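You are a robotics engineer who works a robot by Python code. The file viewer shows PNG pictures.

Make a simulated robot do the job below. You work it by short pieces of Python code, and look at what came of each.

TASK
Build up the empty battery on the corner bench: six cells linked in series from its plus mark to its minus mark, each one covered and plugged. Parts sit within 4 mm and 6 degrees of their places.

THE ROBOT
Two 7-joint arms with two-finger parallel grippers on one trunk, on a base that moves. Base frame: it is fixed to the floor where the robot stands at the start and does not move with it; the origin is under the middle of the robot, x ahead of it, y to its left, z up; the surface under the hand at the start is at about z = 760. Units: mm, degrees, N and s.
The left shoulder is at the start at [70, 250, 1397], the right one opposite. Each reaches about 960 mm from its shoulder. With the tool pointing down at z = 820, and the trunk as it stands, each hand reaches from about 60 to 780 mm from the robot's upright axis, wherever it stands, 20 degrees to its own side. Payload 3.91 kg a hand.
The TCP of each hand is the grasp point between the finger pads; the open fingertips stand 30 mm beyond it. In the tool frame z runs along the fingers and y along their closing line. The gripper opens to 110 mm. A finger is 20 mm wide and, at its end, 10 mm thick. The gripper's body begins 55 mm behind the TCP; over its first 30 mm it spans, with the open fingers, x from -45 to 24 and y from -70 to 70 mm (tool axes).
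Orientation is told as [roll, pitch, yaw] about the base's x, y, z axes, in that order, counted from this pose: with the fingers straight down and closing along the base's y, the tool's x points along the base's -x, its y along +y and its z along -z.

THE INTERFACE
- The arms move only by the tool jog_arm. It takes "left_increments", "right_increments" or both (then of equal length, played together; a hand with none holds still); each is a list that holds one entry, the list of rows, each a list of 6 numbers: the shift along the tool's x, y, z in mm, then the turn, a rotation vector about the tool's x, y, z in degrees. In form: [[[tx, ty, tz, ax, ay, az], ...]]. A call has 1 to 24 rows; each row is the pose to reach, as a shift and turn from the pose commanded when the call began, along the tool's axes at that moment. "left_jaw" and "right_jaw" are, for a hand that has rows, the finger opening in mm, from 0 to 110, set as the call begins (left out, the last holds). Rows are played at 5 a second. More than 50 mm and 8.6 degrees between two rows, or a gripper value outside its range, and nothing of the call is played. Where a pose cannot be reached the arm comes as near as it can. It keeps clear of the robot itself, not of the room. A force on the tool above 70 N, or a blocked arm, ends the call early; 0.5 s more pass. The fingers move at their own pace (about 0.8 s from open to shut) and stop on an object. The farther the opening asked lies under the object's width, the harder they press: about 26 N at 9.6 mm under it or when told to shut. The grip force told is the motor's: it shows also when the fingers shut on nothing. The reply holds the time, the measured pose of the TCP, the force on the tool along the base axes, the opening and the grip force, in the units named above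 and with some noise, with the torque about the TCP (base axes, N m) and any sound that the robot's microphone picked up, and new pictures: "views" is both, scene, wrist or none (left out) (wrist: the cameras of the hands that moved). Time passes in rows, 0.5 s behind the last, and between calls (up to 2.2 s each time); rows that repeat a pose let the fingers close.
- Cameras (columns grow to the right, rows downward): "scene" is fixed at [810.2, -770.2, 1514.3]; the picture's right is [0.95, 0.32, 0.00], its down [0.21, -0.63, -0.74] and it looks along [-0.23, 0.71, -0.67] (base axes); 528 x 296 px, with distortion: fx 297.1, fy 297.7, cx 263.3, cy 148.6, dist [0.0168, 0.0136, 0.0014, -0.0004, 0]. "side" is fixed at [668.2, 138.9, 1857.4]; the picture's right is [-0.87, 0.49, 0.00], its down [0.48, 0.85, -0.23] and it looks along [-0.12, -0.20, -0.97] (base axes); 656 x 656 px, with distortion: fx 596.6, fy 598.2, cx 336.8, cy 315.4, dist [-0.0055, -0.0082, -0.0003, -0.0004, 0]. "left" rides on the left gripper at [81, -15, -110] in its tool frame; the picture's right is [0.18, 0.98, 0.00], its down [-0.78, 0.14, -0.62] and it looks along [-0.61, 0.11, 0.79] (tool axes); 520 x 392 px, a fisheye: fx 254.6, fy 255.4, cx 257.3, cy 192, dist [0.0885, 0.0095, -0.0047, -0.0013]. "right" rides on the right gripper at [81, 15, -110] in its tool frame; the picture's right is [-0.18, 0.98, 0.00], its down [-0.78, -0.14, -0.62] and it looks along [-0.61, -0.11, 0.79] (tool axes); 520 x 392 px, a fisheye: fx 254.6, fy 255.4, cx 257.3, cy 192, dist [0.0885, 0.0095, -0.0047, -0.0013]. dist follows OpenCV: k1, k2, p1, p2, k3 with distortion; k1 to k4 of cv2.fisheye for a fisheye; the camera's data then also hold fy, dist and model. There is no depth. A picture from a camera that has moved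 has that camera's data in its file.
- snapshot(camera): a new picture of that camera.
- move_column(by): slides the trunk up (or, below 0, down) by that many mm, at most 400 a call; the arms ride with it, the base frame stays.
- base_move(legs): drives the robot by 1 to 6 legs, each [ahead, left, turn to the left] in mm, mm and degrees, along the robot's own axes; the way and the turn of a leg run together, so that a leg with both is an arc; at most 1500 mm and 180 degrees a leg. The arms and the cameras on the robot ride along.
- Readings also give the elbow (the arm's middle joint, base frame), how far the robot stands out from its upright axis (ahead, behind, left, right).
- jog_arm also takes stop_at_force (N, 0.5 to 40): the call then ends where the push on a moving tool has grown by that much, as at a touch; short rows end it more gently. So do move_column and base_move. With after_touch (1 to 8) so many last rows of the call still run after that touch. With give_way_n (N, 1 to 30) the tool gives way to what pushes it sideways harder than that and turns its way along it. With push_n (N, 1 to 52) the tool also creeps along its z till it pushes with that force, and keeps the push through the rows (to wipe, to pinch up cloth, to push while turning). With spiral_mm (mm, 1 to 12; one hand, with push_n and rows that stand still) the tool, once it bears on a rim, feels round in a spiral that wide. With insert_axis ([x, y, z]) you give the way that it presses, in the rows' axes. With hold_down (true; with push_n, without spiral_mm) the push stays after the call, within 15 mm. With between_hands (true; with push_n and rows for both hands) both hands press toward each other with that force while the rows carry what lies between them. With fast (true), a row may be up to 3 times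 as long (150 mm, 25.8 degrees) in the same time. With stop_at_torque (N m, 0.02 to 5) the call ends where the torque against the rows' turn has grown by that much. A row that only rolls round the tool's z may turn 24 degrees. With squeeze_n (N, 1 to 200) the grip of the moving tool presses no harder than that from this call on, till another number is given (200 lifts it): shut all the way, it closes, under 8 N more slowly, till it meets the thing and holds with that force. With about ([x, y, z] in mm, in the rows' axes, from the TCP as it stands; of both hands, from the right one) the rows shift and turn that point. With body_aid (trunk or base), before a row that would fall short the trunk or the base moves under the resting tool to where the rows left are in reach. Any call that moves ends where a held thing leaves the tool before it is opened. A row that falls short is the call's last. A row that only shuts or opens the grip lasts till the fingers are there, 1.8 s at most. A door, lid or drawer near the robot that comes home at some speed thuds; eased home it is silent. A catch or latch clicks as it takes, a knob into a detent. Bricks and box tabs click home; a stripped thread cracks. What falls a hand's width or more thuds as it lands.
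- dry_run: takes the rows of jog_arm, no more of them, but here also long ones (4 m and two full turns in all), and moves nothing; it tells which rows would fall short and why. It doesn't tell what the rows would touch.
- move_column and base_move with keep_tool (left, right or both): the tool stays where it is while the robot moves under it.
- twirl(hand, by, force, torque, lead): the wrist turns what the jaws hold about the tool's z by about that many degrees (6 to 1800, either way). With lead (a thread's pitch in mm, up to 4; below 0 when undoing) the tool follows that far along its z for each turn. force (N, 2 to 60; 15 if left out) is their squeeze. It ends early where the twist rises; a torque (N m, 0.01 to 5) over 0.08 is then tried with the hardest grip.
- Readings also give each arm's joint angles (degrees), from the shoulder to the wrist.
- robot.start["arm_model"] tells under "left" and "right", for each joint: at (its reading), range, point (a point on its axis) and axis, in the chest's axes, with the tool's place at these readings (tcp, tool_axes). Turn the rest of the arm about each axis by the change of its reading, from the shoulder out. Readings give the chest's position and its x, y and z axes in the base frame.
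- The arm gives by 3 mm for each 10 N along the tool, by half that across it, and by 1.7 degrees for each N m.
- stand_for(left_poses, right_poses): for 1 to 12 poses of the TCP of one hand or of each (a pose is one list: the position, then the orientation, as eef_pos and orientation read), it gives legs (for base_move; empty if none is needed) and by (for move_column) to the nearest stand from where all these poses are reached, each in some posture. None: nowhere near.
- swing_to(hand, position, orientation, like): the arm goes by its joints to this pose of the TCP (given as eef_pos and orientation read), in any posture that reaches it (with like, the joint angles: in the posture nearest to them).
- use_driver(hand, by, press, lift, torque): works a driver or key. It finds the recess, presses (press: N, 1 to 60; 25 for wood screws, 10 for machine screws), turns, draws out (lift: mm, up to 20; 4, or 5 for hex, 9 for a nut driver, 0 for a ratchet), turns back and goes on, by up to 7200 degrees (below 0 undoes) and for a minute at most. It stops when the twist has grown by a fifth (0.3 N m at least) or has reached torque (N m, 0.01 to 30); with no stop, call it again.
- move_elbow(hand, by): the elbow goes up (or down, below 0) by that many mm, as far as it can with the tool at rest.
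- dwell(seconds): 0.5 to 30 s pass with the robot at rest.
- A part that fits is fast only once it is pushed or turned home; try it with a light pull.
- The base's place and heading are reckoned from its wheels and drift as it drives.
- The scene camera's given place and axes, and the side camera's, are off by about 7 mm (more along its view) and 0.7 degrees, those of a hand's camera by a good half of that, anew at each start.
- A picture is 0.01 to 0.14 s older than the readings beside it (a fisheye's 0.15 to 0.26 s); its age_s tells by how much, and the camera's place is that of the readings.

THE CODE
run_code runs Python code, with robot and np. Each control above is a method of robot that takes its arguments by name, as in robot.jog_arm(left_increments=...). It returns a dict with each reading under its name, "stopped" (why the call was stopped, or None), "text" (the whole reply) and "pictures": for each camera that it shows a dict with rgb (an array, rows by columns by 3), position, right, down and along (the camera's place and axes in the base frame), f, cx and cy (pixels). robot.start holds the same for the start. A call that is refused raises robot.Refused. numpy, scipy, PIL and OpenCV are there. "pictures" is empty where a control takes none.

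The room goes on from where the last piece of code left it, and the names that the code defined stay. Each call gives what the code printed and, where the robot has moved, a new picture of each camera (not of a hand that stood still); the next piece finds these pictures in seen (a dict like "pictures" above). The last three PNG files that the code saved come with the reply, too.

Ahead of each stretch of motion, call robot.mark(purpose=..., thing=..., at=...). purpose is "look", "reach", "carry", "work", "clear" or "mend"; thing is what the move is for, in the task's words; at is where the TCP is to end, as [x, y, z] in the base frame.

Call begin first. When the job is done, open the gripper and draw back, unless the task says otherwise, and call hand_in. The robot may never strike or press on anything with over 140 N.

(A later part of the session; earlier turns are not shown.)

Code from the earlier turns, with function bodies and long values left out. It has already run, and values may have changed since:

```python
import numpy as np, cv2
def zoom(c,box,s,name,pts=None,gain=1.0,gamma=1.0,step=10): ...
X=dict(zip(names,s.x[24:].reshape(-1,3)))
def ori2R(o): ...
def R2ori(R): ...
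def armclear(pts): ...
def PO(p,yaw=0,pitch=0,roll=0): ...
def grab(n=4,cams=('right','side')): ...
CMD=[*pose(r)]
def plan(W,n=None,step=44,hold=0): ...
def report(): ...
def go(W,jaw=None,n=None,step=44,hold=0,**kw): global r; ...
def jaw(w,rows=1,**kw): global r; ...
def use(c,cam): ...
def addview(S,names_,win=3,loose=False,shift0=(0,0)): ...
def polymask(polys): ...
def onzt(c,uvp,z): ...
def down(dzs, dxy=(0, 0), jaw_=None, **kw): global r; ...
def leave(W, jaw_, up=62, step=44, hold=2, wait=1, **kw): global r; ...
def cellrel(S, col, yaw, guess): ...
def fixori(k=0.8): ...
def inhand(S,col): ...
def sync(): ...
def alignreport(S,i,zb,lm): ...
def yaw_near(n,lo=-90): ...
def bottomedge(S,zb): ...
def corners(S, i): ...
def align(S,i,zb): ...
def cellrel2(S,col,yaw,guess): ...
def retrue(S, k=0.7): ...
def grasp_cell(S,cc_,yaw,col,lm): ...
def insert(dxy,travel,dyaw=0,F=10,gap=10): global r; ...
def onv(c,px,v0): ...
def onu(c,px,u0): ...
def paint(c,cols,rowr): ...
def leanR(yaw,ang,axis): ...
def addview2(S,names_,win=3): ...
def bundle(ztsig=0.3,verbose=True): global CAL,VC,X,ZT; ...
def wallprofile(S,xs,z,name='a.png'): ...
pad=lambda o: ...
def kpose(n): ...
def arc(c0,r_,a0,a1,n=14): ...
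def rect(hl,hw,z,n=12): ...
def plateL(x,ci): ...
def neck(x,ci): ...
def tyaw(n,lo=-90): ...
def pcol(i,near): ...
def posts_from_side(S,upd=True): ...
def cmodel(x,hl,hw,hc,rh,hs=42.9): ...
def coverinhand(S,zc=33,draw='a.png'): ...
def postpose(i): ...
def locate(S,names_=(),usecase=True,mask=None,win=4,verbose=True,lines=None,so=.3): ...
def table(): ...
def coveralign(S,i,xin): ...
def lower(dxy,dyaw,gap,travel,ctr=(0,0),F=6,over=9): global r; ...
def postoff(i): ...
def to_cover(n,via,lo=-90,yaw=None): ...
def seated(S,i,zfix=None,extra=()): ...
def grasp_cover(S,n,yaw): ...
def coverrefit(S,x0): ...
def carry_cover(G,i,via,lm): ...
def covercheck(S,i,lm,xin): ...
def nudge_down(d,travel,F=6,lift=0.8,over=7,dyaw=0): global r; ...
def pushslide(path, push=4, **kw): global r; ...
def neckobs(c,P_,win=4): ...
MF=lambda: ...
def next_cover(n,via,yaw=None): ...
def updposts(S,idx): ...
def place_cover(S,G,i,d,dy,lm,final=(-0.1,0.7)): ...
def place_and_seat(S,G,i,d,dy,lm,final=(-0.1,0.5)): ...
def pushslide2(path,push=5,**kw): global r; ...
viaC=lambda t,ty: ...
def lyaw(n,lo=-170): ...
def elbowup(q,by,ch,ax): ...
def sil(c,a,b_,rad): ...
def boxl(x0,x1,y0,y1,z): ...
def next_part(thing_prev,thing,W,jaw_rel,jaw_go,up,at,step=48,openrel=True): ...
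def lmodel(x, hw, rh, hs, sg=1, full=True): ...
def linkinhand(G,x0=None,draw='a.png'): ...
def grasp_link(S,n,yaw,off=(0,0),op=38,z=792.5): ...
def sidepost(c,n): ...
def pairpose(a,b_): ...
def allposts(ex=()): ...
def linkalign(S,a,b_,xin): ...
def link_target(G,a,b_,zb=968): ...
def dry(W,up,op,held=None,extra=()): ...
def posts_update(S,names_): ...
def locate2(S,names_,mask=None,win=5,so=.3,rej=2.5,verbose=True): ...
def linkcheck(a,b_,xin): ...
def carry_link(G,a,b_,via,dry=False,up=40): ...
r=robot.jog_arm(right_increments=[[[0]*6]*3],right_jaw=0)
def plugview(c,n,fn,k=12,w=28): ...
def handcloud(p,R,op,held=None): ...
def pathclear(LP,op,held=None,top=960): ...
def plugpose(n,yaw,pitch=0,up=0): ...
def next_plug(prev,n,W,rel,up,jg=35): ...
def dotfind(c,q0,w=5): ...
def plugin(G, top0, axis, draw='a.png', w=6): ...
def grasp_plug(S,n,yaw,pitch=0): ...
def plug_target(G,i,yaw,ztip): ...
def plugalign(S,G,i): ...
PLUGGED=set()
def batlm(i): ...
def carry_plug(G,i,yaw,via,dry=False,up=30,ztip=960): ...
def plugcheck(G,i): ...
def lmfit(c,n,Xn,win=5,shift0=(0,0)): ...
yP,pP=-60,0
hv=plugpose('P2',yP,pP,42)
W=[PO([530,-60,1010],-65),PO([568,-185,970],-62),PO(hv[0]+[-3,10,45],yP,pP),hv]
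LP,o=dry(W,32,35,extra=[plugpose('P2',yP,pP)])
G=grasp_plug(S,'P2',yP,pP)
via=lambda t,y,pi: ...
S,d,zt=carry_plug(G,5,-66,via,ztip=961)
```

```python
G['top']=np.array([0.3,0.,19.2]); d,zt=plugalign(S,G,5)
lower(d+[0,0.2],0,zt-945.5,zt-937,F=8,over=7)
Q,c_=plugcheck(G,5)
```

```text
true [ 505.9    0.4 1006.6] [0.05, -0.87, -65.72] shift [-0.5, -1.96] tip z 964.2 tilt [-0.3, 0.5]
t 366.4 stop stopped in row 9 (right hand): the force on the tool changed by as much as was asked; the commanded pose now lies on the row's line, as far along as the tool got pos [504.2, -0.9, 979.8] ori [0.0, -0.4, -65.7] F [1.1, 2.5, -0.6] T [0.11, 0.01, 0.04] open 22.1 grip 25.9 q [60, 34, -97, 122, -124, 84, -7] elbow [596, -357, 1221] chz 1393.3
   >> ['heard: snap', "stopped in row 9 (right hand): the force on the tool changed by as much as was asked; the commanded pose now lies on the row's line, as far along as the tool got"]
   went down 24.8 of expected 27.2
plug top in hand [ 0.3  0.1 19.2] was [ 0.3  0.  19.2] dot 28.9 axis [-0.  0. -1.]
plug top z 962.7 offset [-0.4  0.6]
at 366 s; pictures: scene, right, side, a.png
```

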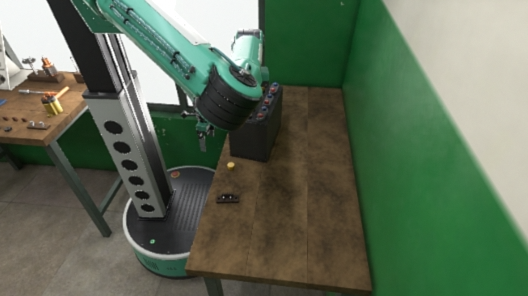

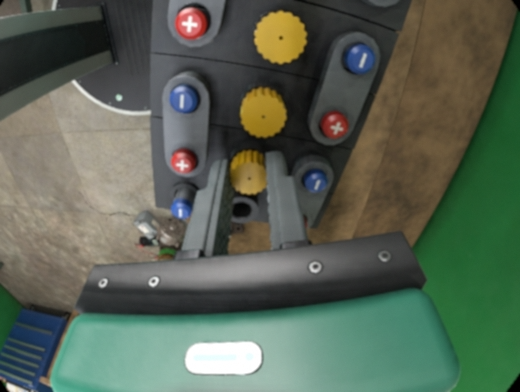

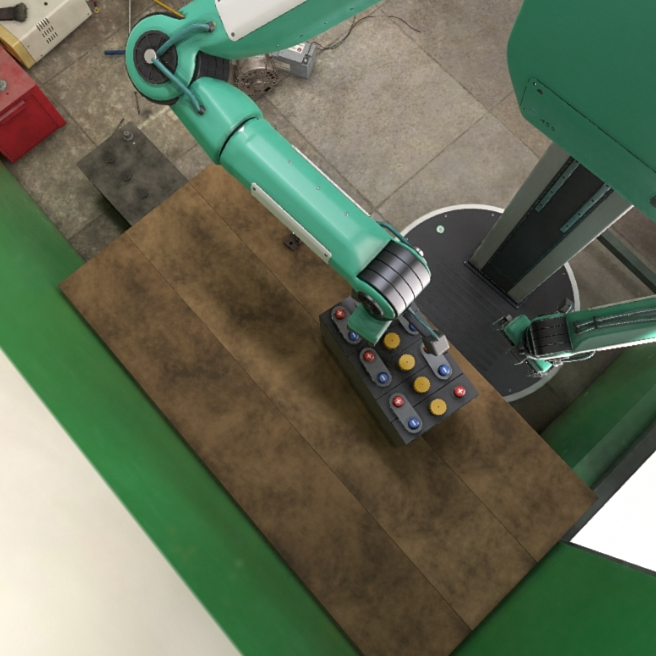

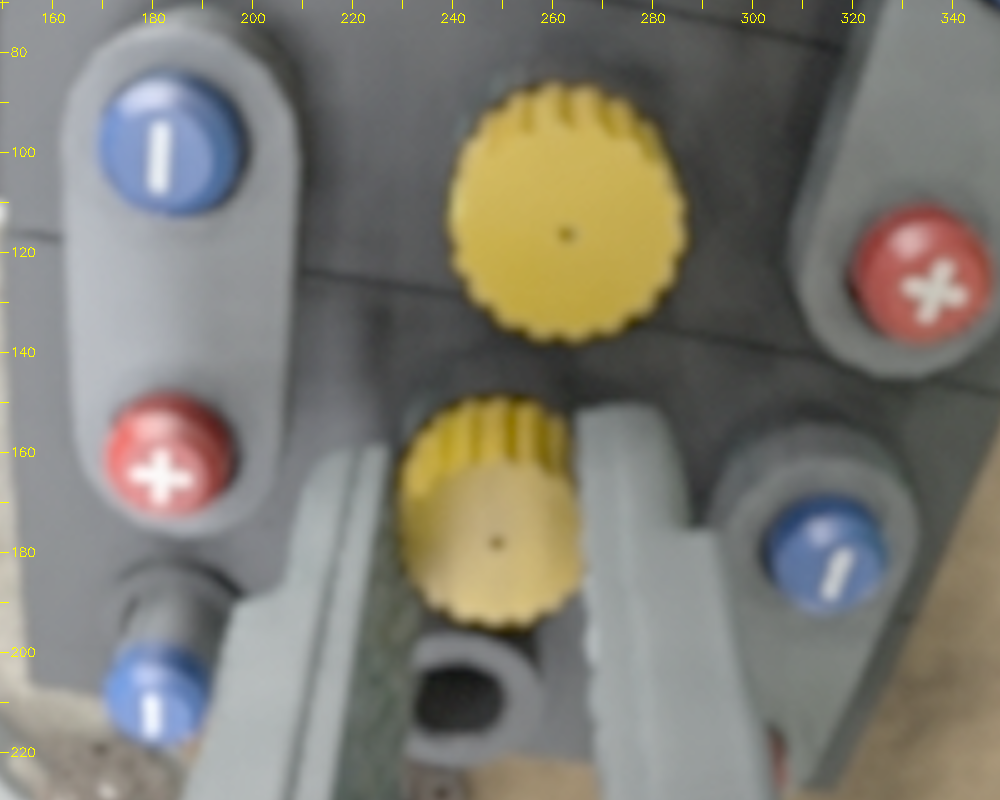

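```python
PLUGGED.add(5)
def plugpose(n,yaw,pitch=0,up=0,roll=None):
    roll=(7 if n=='P3' else 0) if roll is None else roll
    R=ori2R([roll,pitch,yaw]); g=np.r_[X[n][:2],783.6-5+up]; return g-R@[0,0,24.5],R
yP,pP=3.8,0
hv=plugpose('P3',yP,pP,42); print(hv[0],hv[1][:,2])
W=[PO([492,-75,1010],-45,0,2),PO([477,-140,965],-14,0,5),(hv[0]+[0,-9,50],hv[1]),hv]
LP,o=dry(W,32,35,extra=[plugpose('P3',yP,pP)]); print([(np.round(p).astype(int).tolist(),np.round(R2ori(R)).astype(int).tolist()) for p,R in LP]); print([round(armclear(x[2])) for x in o])
```

```text
[ 472.3 -132.1  844.9] [-0.   0.1 -1. ]
rows 17 ikerr 0.0 armclear 29 q [  52.   47. -118.  112. -146.   50.  -76.] elbow [ 546. -446. 1210.]
case clearance [-2, 22, 21, 21, 21, 20, 16, 20, 30, 37, 38, 38, 23, 18, 13, 13, 13] wall [370, 372, 375, 374, 373, 372, 372, 372] 303
[([504, -1, 988], [0, 0, -66]), ([504, -1, 1012], [0, 0, -66]), ([502, -13, 1012], [0, 0, -63]), ([498, -40, 1011], [1, 0, -56]), ([493, -67, 1010], [2, 0, -48]), ([490, -85, 1009], [2, 0, -41]), ([487, -103, 1003], [3, 0, -35]), ([483, -119, 995], [4, 0, -29]), ([480, -132, 983], [4, 0, -23]), ([478, -139, 971], [5, 0, -17]), ([476, -140, 955], [5, 0, -10]), ([474, -141, 932], [6, 0, -2]), ([472, -141, 904], [7, 0, 3]), ([472, -137, 872], [7, 0, 4]), ([472, -132, 836], [7, 0, 4]), ([472, -132, 811], [7, 0, 4]), ([472, -132, 803], [7, 0, 4])]
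[156, 180, 180, 179, 178, 178, 175, 170, 164, 155, 143, 124, 101, 73, 45, 32, 29]
at 366 s; pictures: none, as the robot has not moved
```

```python
S=next_plug('plug','P3',W,30,32,jg=34)
```

```text
t 367.1 stop None pos [505.1, -3.2, 978.1] ori [-0.1, -0.4, -65.7] F [0.6, 0.8, 0.2] T [-0.01, -0.01, 0.02] open 30.2 grip 0.1 q [60, 34, -97, 122, -124, 84, -7] elbow [598, -358, 1222] chz 1393.4
t 370.8 stop None pos [472.2, -135.9, 846.7] ori [6.9, -0.1, 3.8] F [0.4, 0.1, 0.1] T [-0.03, 0.01, 0.02] open 34.4 grip 0.0 q [55, 50, -117, 119, -144, 54, -77] elbow [546, -462, 1232] chz 1393.8
   meas-target [-0.1 -3.8  1.8]
locate [0.55, 0.82, 0.3, 0.01, -0.01, -0.0] {'P3': [0.0, 0.0]}
[ 472.7 -135.1  847. ] [ 6.9 -0.1  3.8]
at 371 s; pictures: scene, right, side, a.png, b.png
```

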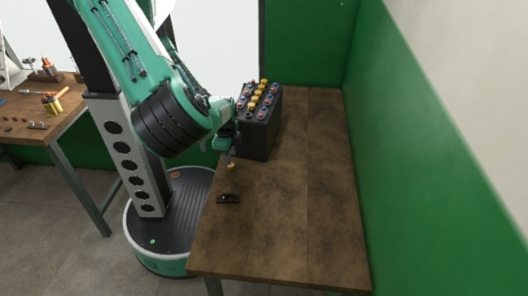

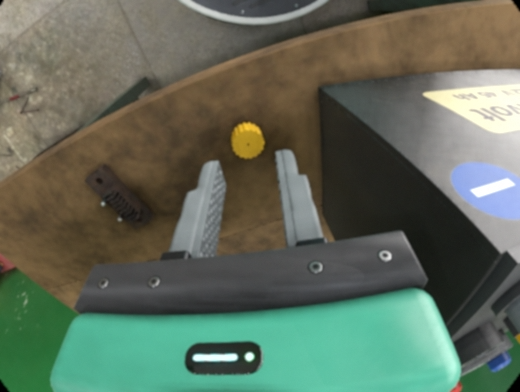

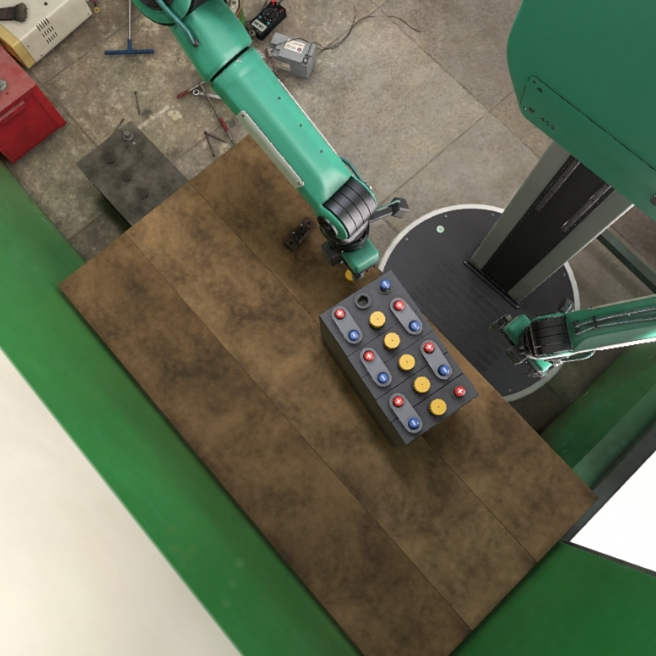

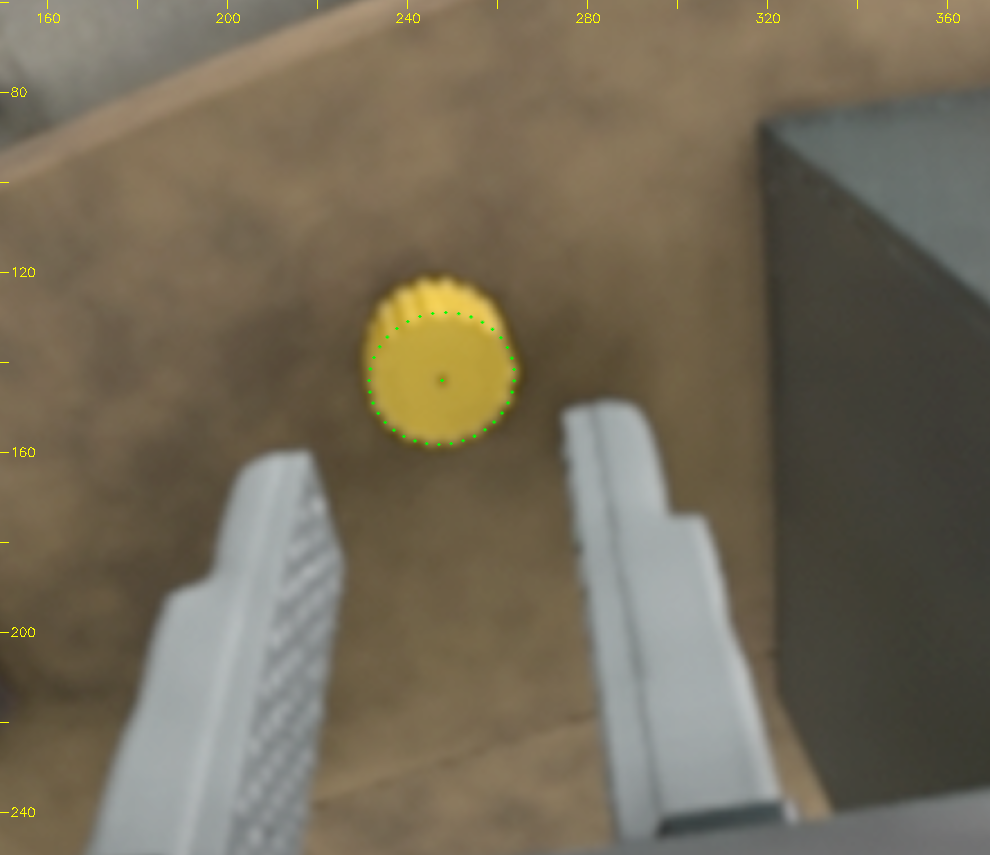

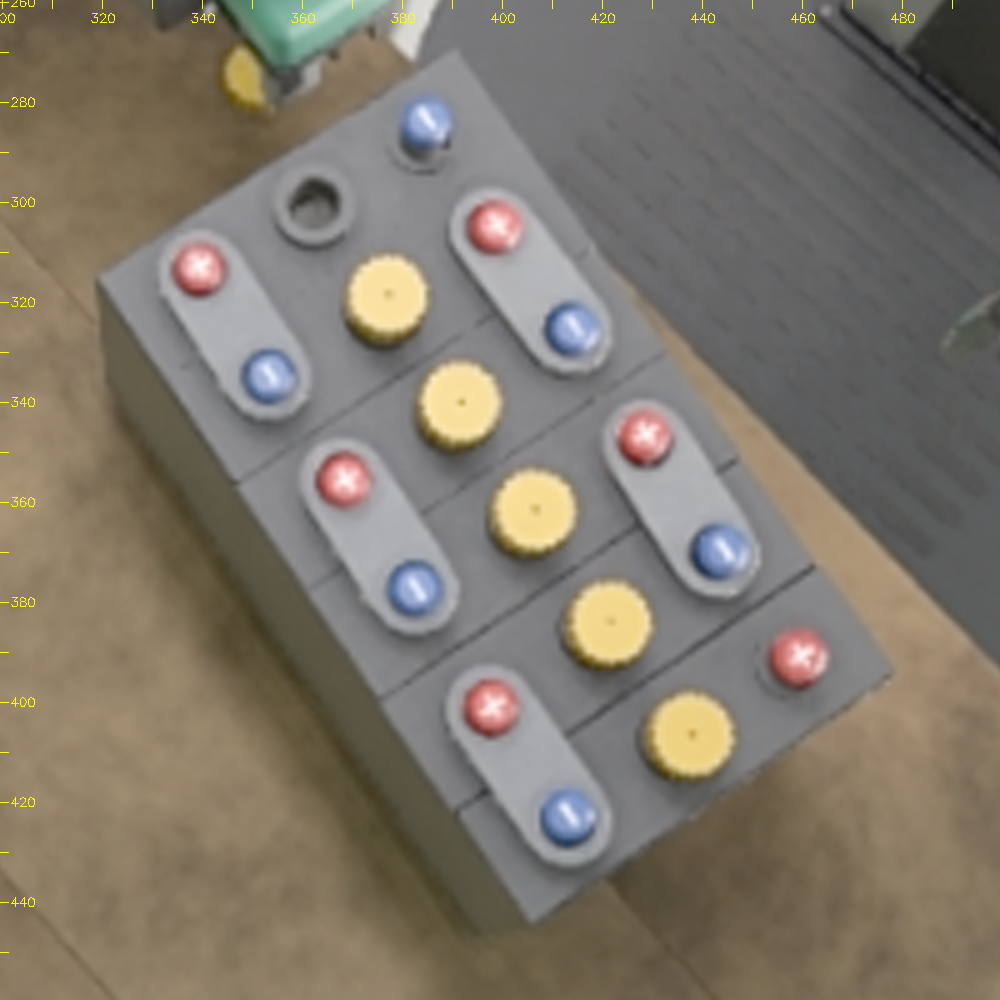

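```python
posts_update(S,[n for n in X if n[0]=='T'])
G=grasp_plug(S,'P3',yP,pP)
via=lambda t,y,pi:[PO([473,-141,900],3,pi,6),PO([482,-128,985],-15,pi,3),PO([497,-80,1018],-38,pi,1)]
carry_plug(G,6,-52,via,ztip=962,dry=True)
```

```text
T1n [0.0, -0.0] 7.7 5.5  | T1f [0.0, -0.0] 7.5 4.2  | T2n [-0.0, 0.0] 7.4 4.1  | T2f [0.0, -0.1] 7.7 5.8  | T3n [0.0, 0.0] 7.7 5.6  | T3f [0.0, 0.0] 7.6 4.2  | T4n [-0.0, 0.0] 7.5 4.1  | T4f [0.1, 0.1] 7.9 5.7  | T5n [0.0, 0.0] 7.9 5.7  | T5f [-0.0, -0.0] 7.5 4.0  | T6n [-0.0, 0.0] 7.6 4.2  | T6f [0.1, 0.1] 7.8 5.4  | 
t 372.4 stop None pos [472.1, -133.5, 802.4] ori [6.8, -0.1, 3.7] F [-0.2, 0.2, -0.2] T [0.01, -0.04, 0.01] open 34.4 grip 0.1 q [52, 47, -117, 112, -146, 50, -76] elbow [543, -446, 1207] chz 1393.8
   meas-target [-0.2 -1.4 -0.5]
t 373.2 stop None pos [472.0, -134.0, 802.9] ori [6.8, -0.1, 3.9] F [-0.2, -0.3, -0.7] T [0.0, 0.04, -0.02] open 21.7 grip 25.8 q [52, 47, -117, 112, -146, 50, -77] elbow [543, -449, 1209] chz 1393.8
plug top in hand [ 0.1 -0.7 20.1] was [ 0.2  0.  20.1] dot 9.0 axis [-0.  0. -1.]
rows 14 ikerr 0.0 armclear 32 q [  64.   41.  -98.  127. -121.   83.  -21.] elbow [ 596. -396. 1254.]
case clearance [13, 13, 18, 21, 41, 38, 32, 26, 24, 19, 14, 10, 4, 2] wall [361, 356, 346, 336, 326, 315, 308, 306] 306
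at 373 s; pictures: scene, right, side, a.png
```

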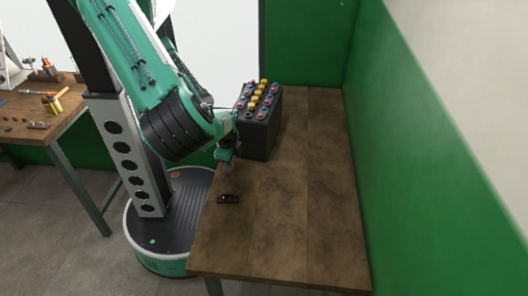

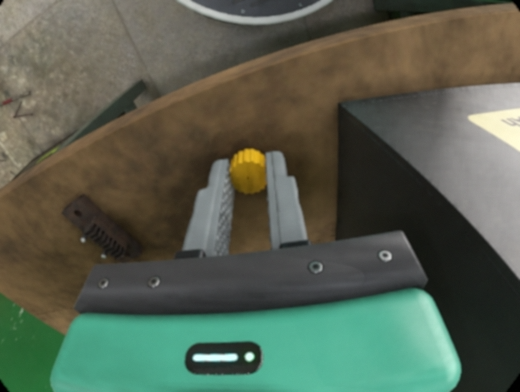

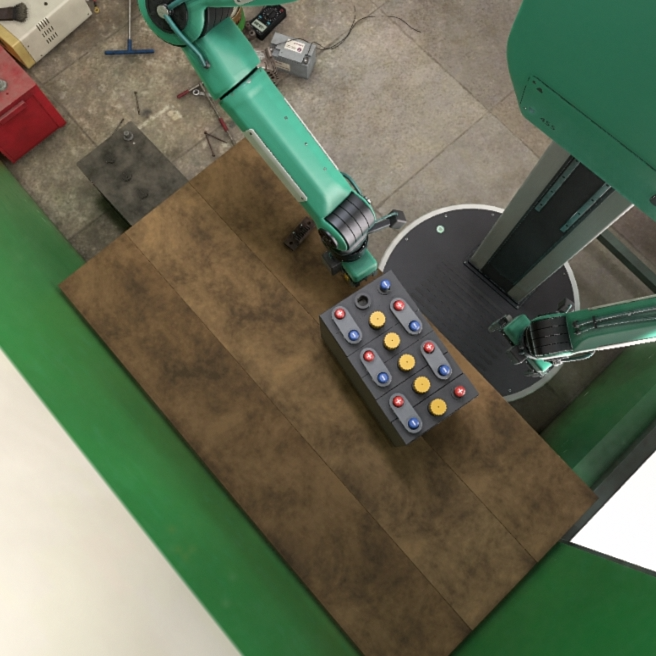

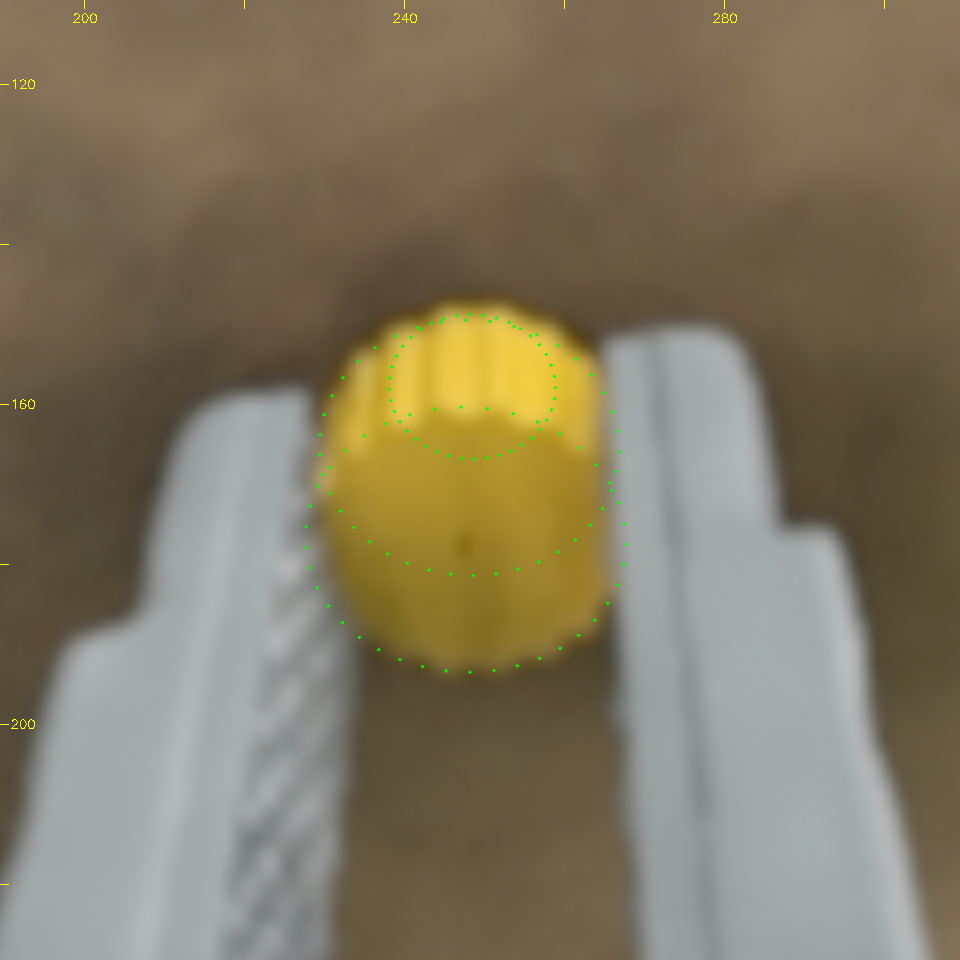

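```python
G['top'][1]=-0.2
S,d,zt=carry_plug(G,6,-52,via,ztip=962)
```

```text
rows 14 ikerr 0.0 armclear 32 q [  64.   41.  -98.  127. -121.   83.  -21.] elbow [ 596. -396. 1254.]
case clearance [13, 13, 18, 21, 41, 38, 32, 26, 24, 19, 14, 10, 4, 2] wall [361, 356, 346, 336, 326, 316, 309, 307] 307
t 376.6 stop None pos [508.6, -40.8, 1003.8] ori [0.0, -0.2, -51.9] F [0.3, 0.2, -0.8] T [0.03, 0.03, 0.01] open 21.7 grip 25.9 q [65, 41, -99, 127, -121, 82, -21] elbow [601, -395, 1252] chz 1392.4
   meas-target [ 0.2  0.6 -1.5]
plug top in hand [ 0.2 -0.4 20.1] was [ 0.1 -0.2 20.1] dot 18.4 axis [-0.  0. -1.]
locate [-0.67, 0.79, 1.51, -0.13, -0.07, -0.02] {'T3f': [-0.1, -0.3], 'T4n': [-0.1, -0.5], 'T4f': [-0.3, 0.3], 'T5n': [0.4, 0.1], 'T5f': [-0.1, 0.4], 'T6n': [0.1, 0.0]}
true [ 507.9  -40.  1005.3] [-0.03, -0.35, -51.92] shift [0.34, -1.2] tip z 962.0 tilt [-0.1, 0.2]
at 377 s; pictures: scene, right, side, a.png
```

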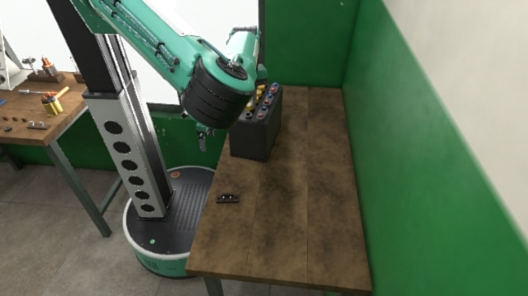

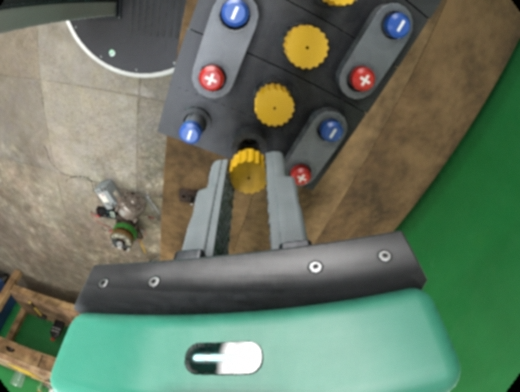

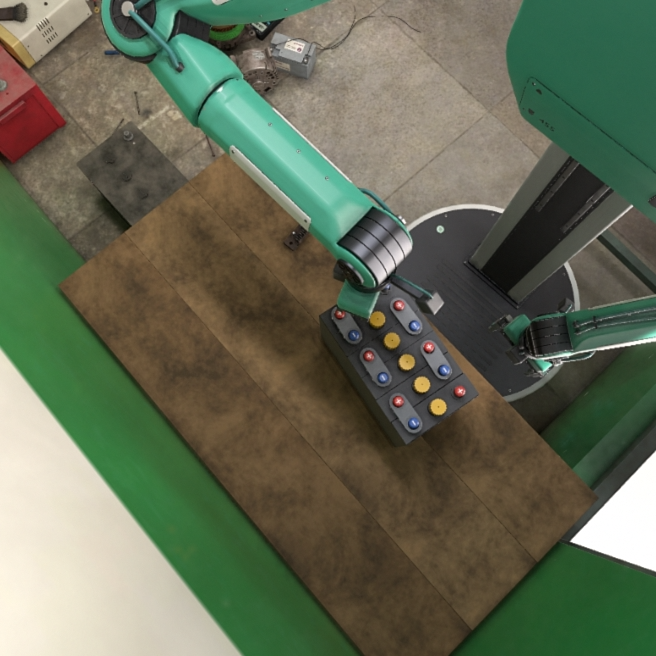

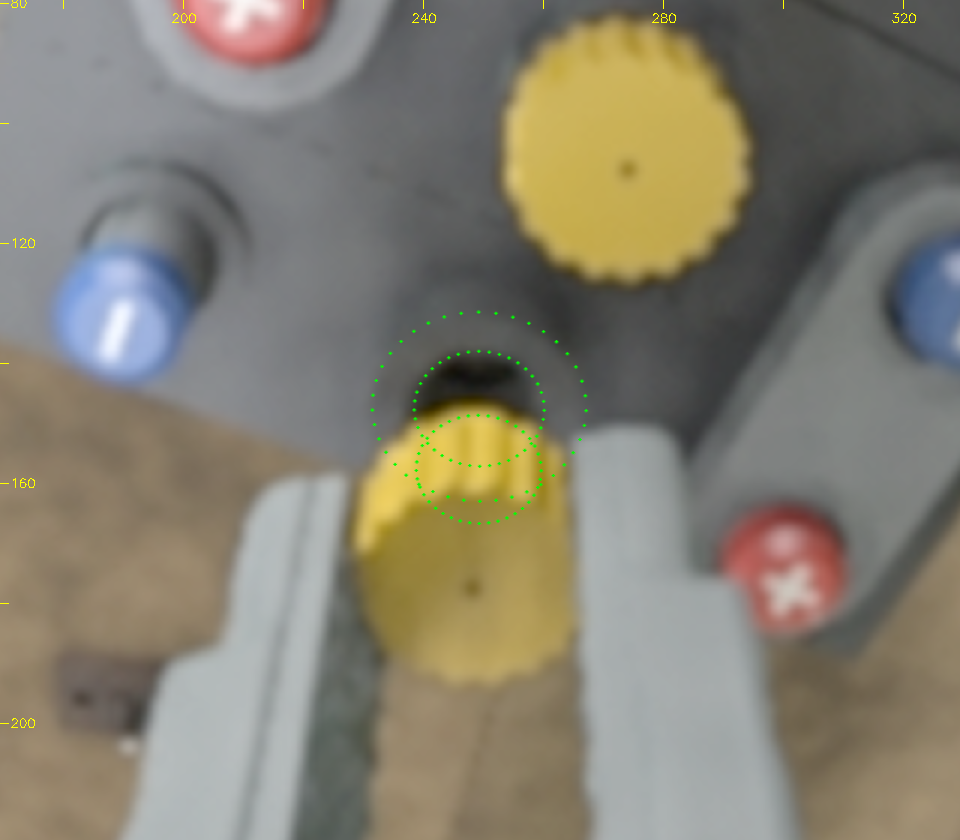

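```python
lower(d+[0,0.1],0,zt-945.5,zt-937,F=8,over=7)
Q,c_=plugcheck(G,6)
```

```text
t 378.4 stop stopped in row 5 (right hand): the force on the tool changed by as much as was asked; the commanded pose now lies on the row's line, as far along as the tool got pos [509.2, -42.5, 986.5] ori [0.0, -0.3, -51.7] F [-0.3, 0.2, -0.6] T [0.01, -0.03, 0.03] open 21.7 grip 25.7 q [63, 40, -100, 126, -123, 81, -22] elbow [595, -395, 1246] chz 1392.3
   >> ["stopped in row 5 (right hand): the force on the tool changed by as much as was asked; the commanded pose now lies on the row's line, as far along as the tool got"]
   went down 17.3 of expected 25.0
plug top in hand [ 0.2 -0.3 20.1] was [ 0.1 -0.2 20.1] dot 14.9 axis [-0.  0. -1.]
plug top z 968.4 offset [1.  0.1]
at 378 s; pictures: scene, right, side, a.png
```

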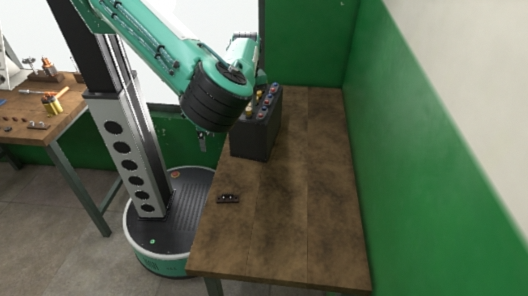

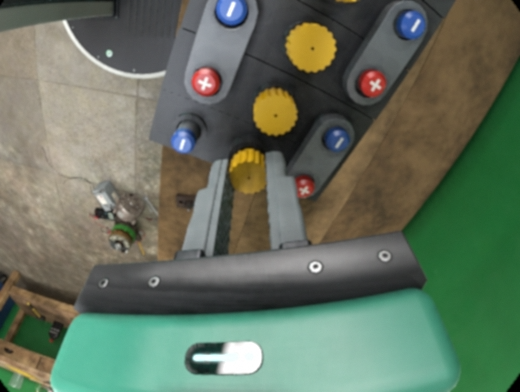

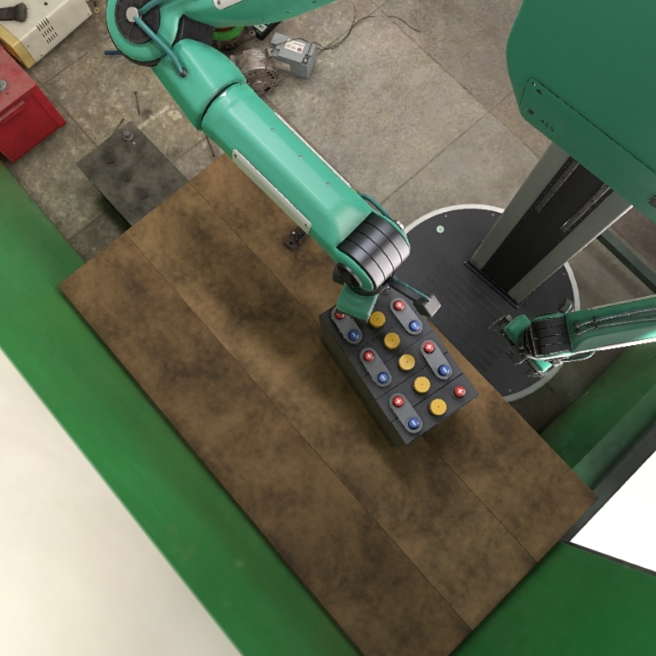

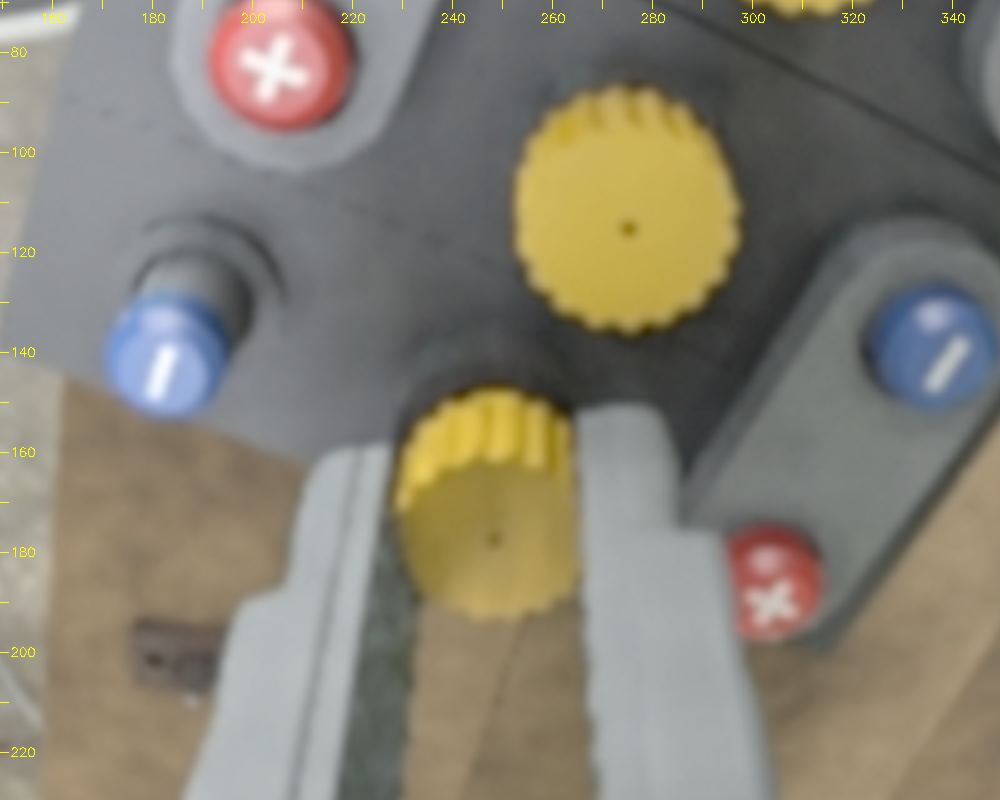

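```python
robot.mark(purpose='work',thing='plug',at=(CMD[0]+[-1.2,-0.3,-8]).tolist())
nudge_down([-1.2,-0.3],8,F=8,lift=0.5,over=7)
Q,c_=plugcheck(G,6)
```

```text
t 380.7 stop stopped in row 9 (right hand): the force on the tool changed by as much as was asked; the commanded pose now lies on the row's line, as far along as the tool got pos [508.4, -42.9, 977.5] ori [-0.1, -0.2, -51.7] F [0.5, 0.7, -0.9] T [-0.01, 0.05, 0.04] open 21.7 grip 26.1 q [62, 40, -100, 125, -124, 81, -22] elbow [592, -394, 1239] chz 1392.2
   >> ['heard: snap', "stopped in row 9 (right hand): the force on the tool changed by as much as was asked; the commanded pose now lies on the row's line, as far along as the tool got"]
   went down 9.0 of expected 8
plug top in hand [ 0.2 -0.4 20.1] was [ 0.1 -0.2 20.1] dot 17.2 axis [-0.  0. -1.]
plug top z 960.3 offset [-0.2 -0.8]
at 381 s; pictures: scene, right, side, a.png
```

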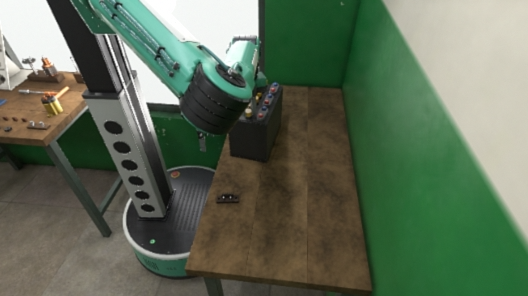

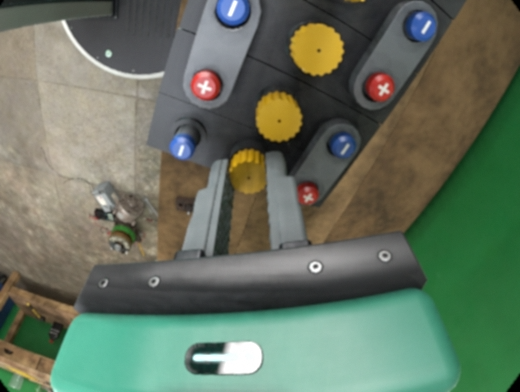

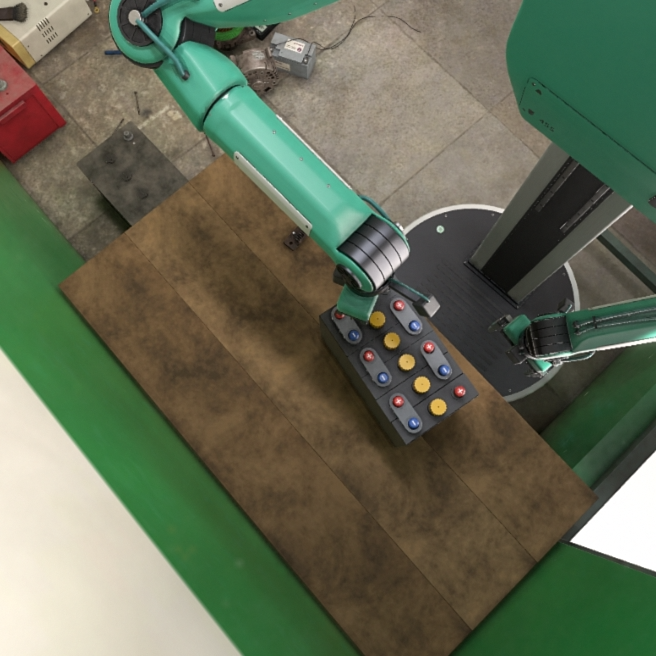

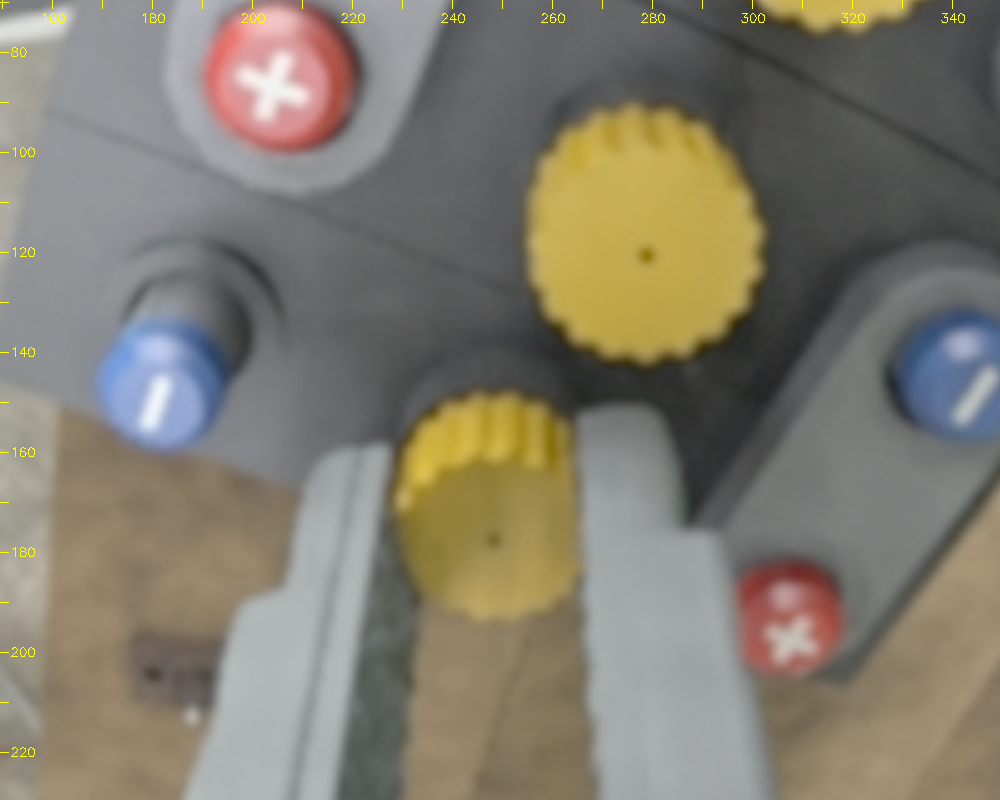

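```python
PLUGGED.add(6)
end=np.array([440,-175,1035.])
robot.mark(purpose='clear',thing='plug',at=end.tolist())
W=[PO([488,-90,1030],-42),PO(end,-25)]
LP,o=dry(W,34,60)
jaw(30)
leave(W,60,up=34,wait=0,step=44) if False else None
go([(CMD[0]+[0,0,20],CMD[1]),(CMD[0]+[0,0,36],CMD[1]),PO([500,-62,1024],-48)],step=40); assert r['stopped'] is None
go([PO([470,-120,1033],-36),PO(end,-25)],jaw=90,hold=1); assert r['stopped'] is None
F=grab(8,('right','side','scene'))
zoom(F['side'],(300,260,500,460),5,'a.png',gamma=0.6); zoom(F['scene'],(215,70,295,170),10,'b.png',gamma=0.55); zoom(F['right'],(290,0,520,260),4,'c.png',gamma=0.6)
```

```text
rows 7 ikerr 22.3 armclear 155 q [  34.   62.  -71.  143. -128.   91.  -61.] elbow [ 469. -538. 1223.]
case clearance [-3, 23, 37, 42, 55, 71, 77] wall [307, 307, 327, 353, 381, 403, 410] 307
t 381.3 stop None pos [508.0, -42.4, 977.7] ori [-0.1, -0.2, -51.7] F [-0.2, -0.7, -0.4] T [0.0, -0.01, 0.0] open 29.7 grip 0.1 q [62, 40, -100, 125, -124, 81, -22] elbow [592, -394, 1240] chz 1392.4
t 382.3 stop None pos [499.7, -62.9, 1025.1] ori [-0.1, 0.0, -48.1] F [-0.4, -0.1, 0.4] T [0.02, -0.01, 0.03] open 29.7 grip 0.0 q [66, 44, -98, 132, -120, 84, -24] elbow [592, -416, 1267] chz 1392.4
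   meas-target [-0.3 -0.9  1.1]
t 384.1 stop None pos [453.9, -143.4, 1035.8] ori [-0.2, -0.2, -30.7] F [0.2, -1.0, 0.2] T [-0.02, -0.01, 0.01] open 90.2 grip 0.0 q [66, 57, -104, 144, -126, 82, -42] elbow [549, -495, 1292] chz 1392.4
   >> ['right hand out of reach, approached as far as the arm can: row 4 (row 4: joint 4 at its end (1 is at the shoulder); short by 20.0 mm and 4.0 degrees)']
   meas-target [13.9 31.6  0.8]
at 384 s; pictures: scene, right, side, a.png, b.png, c.png
```

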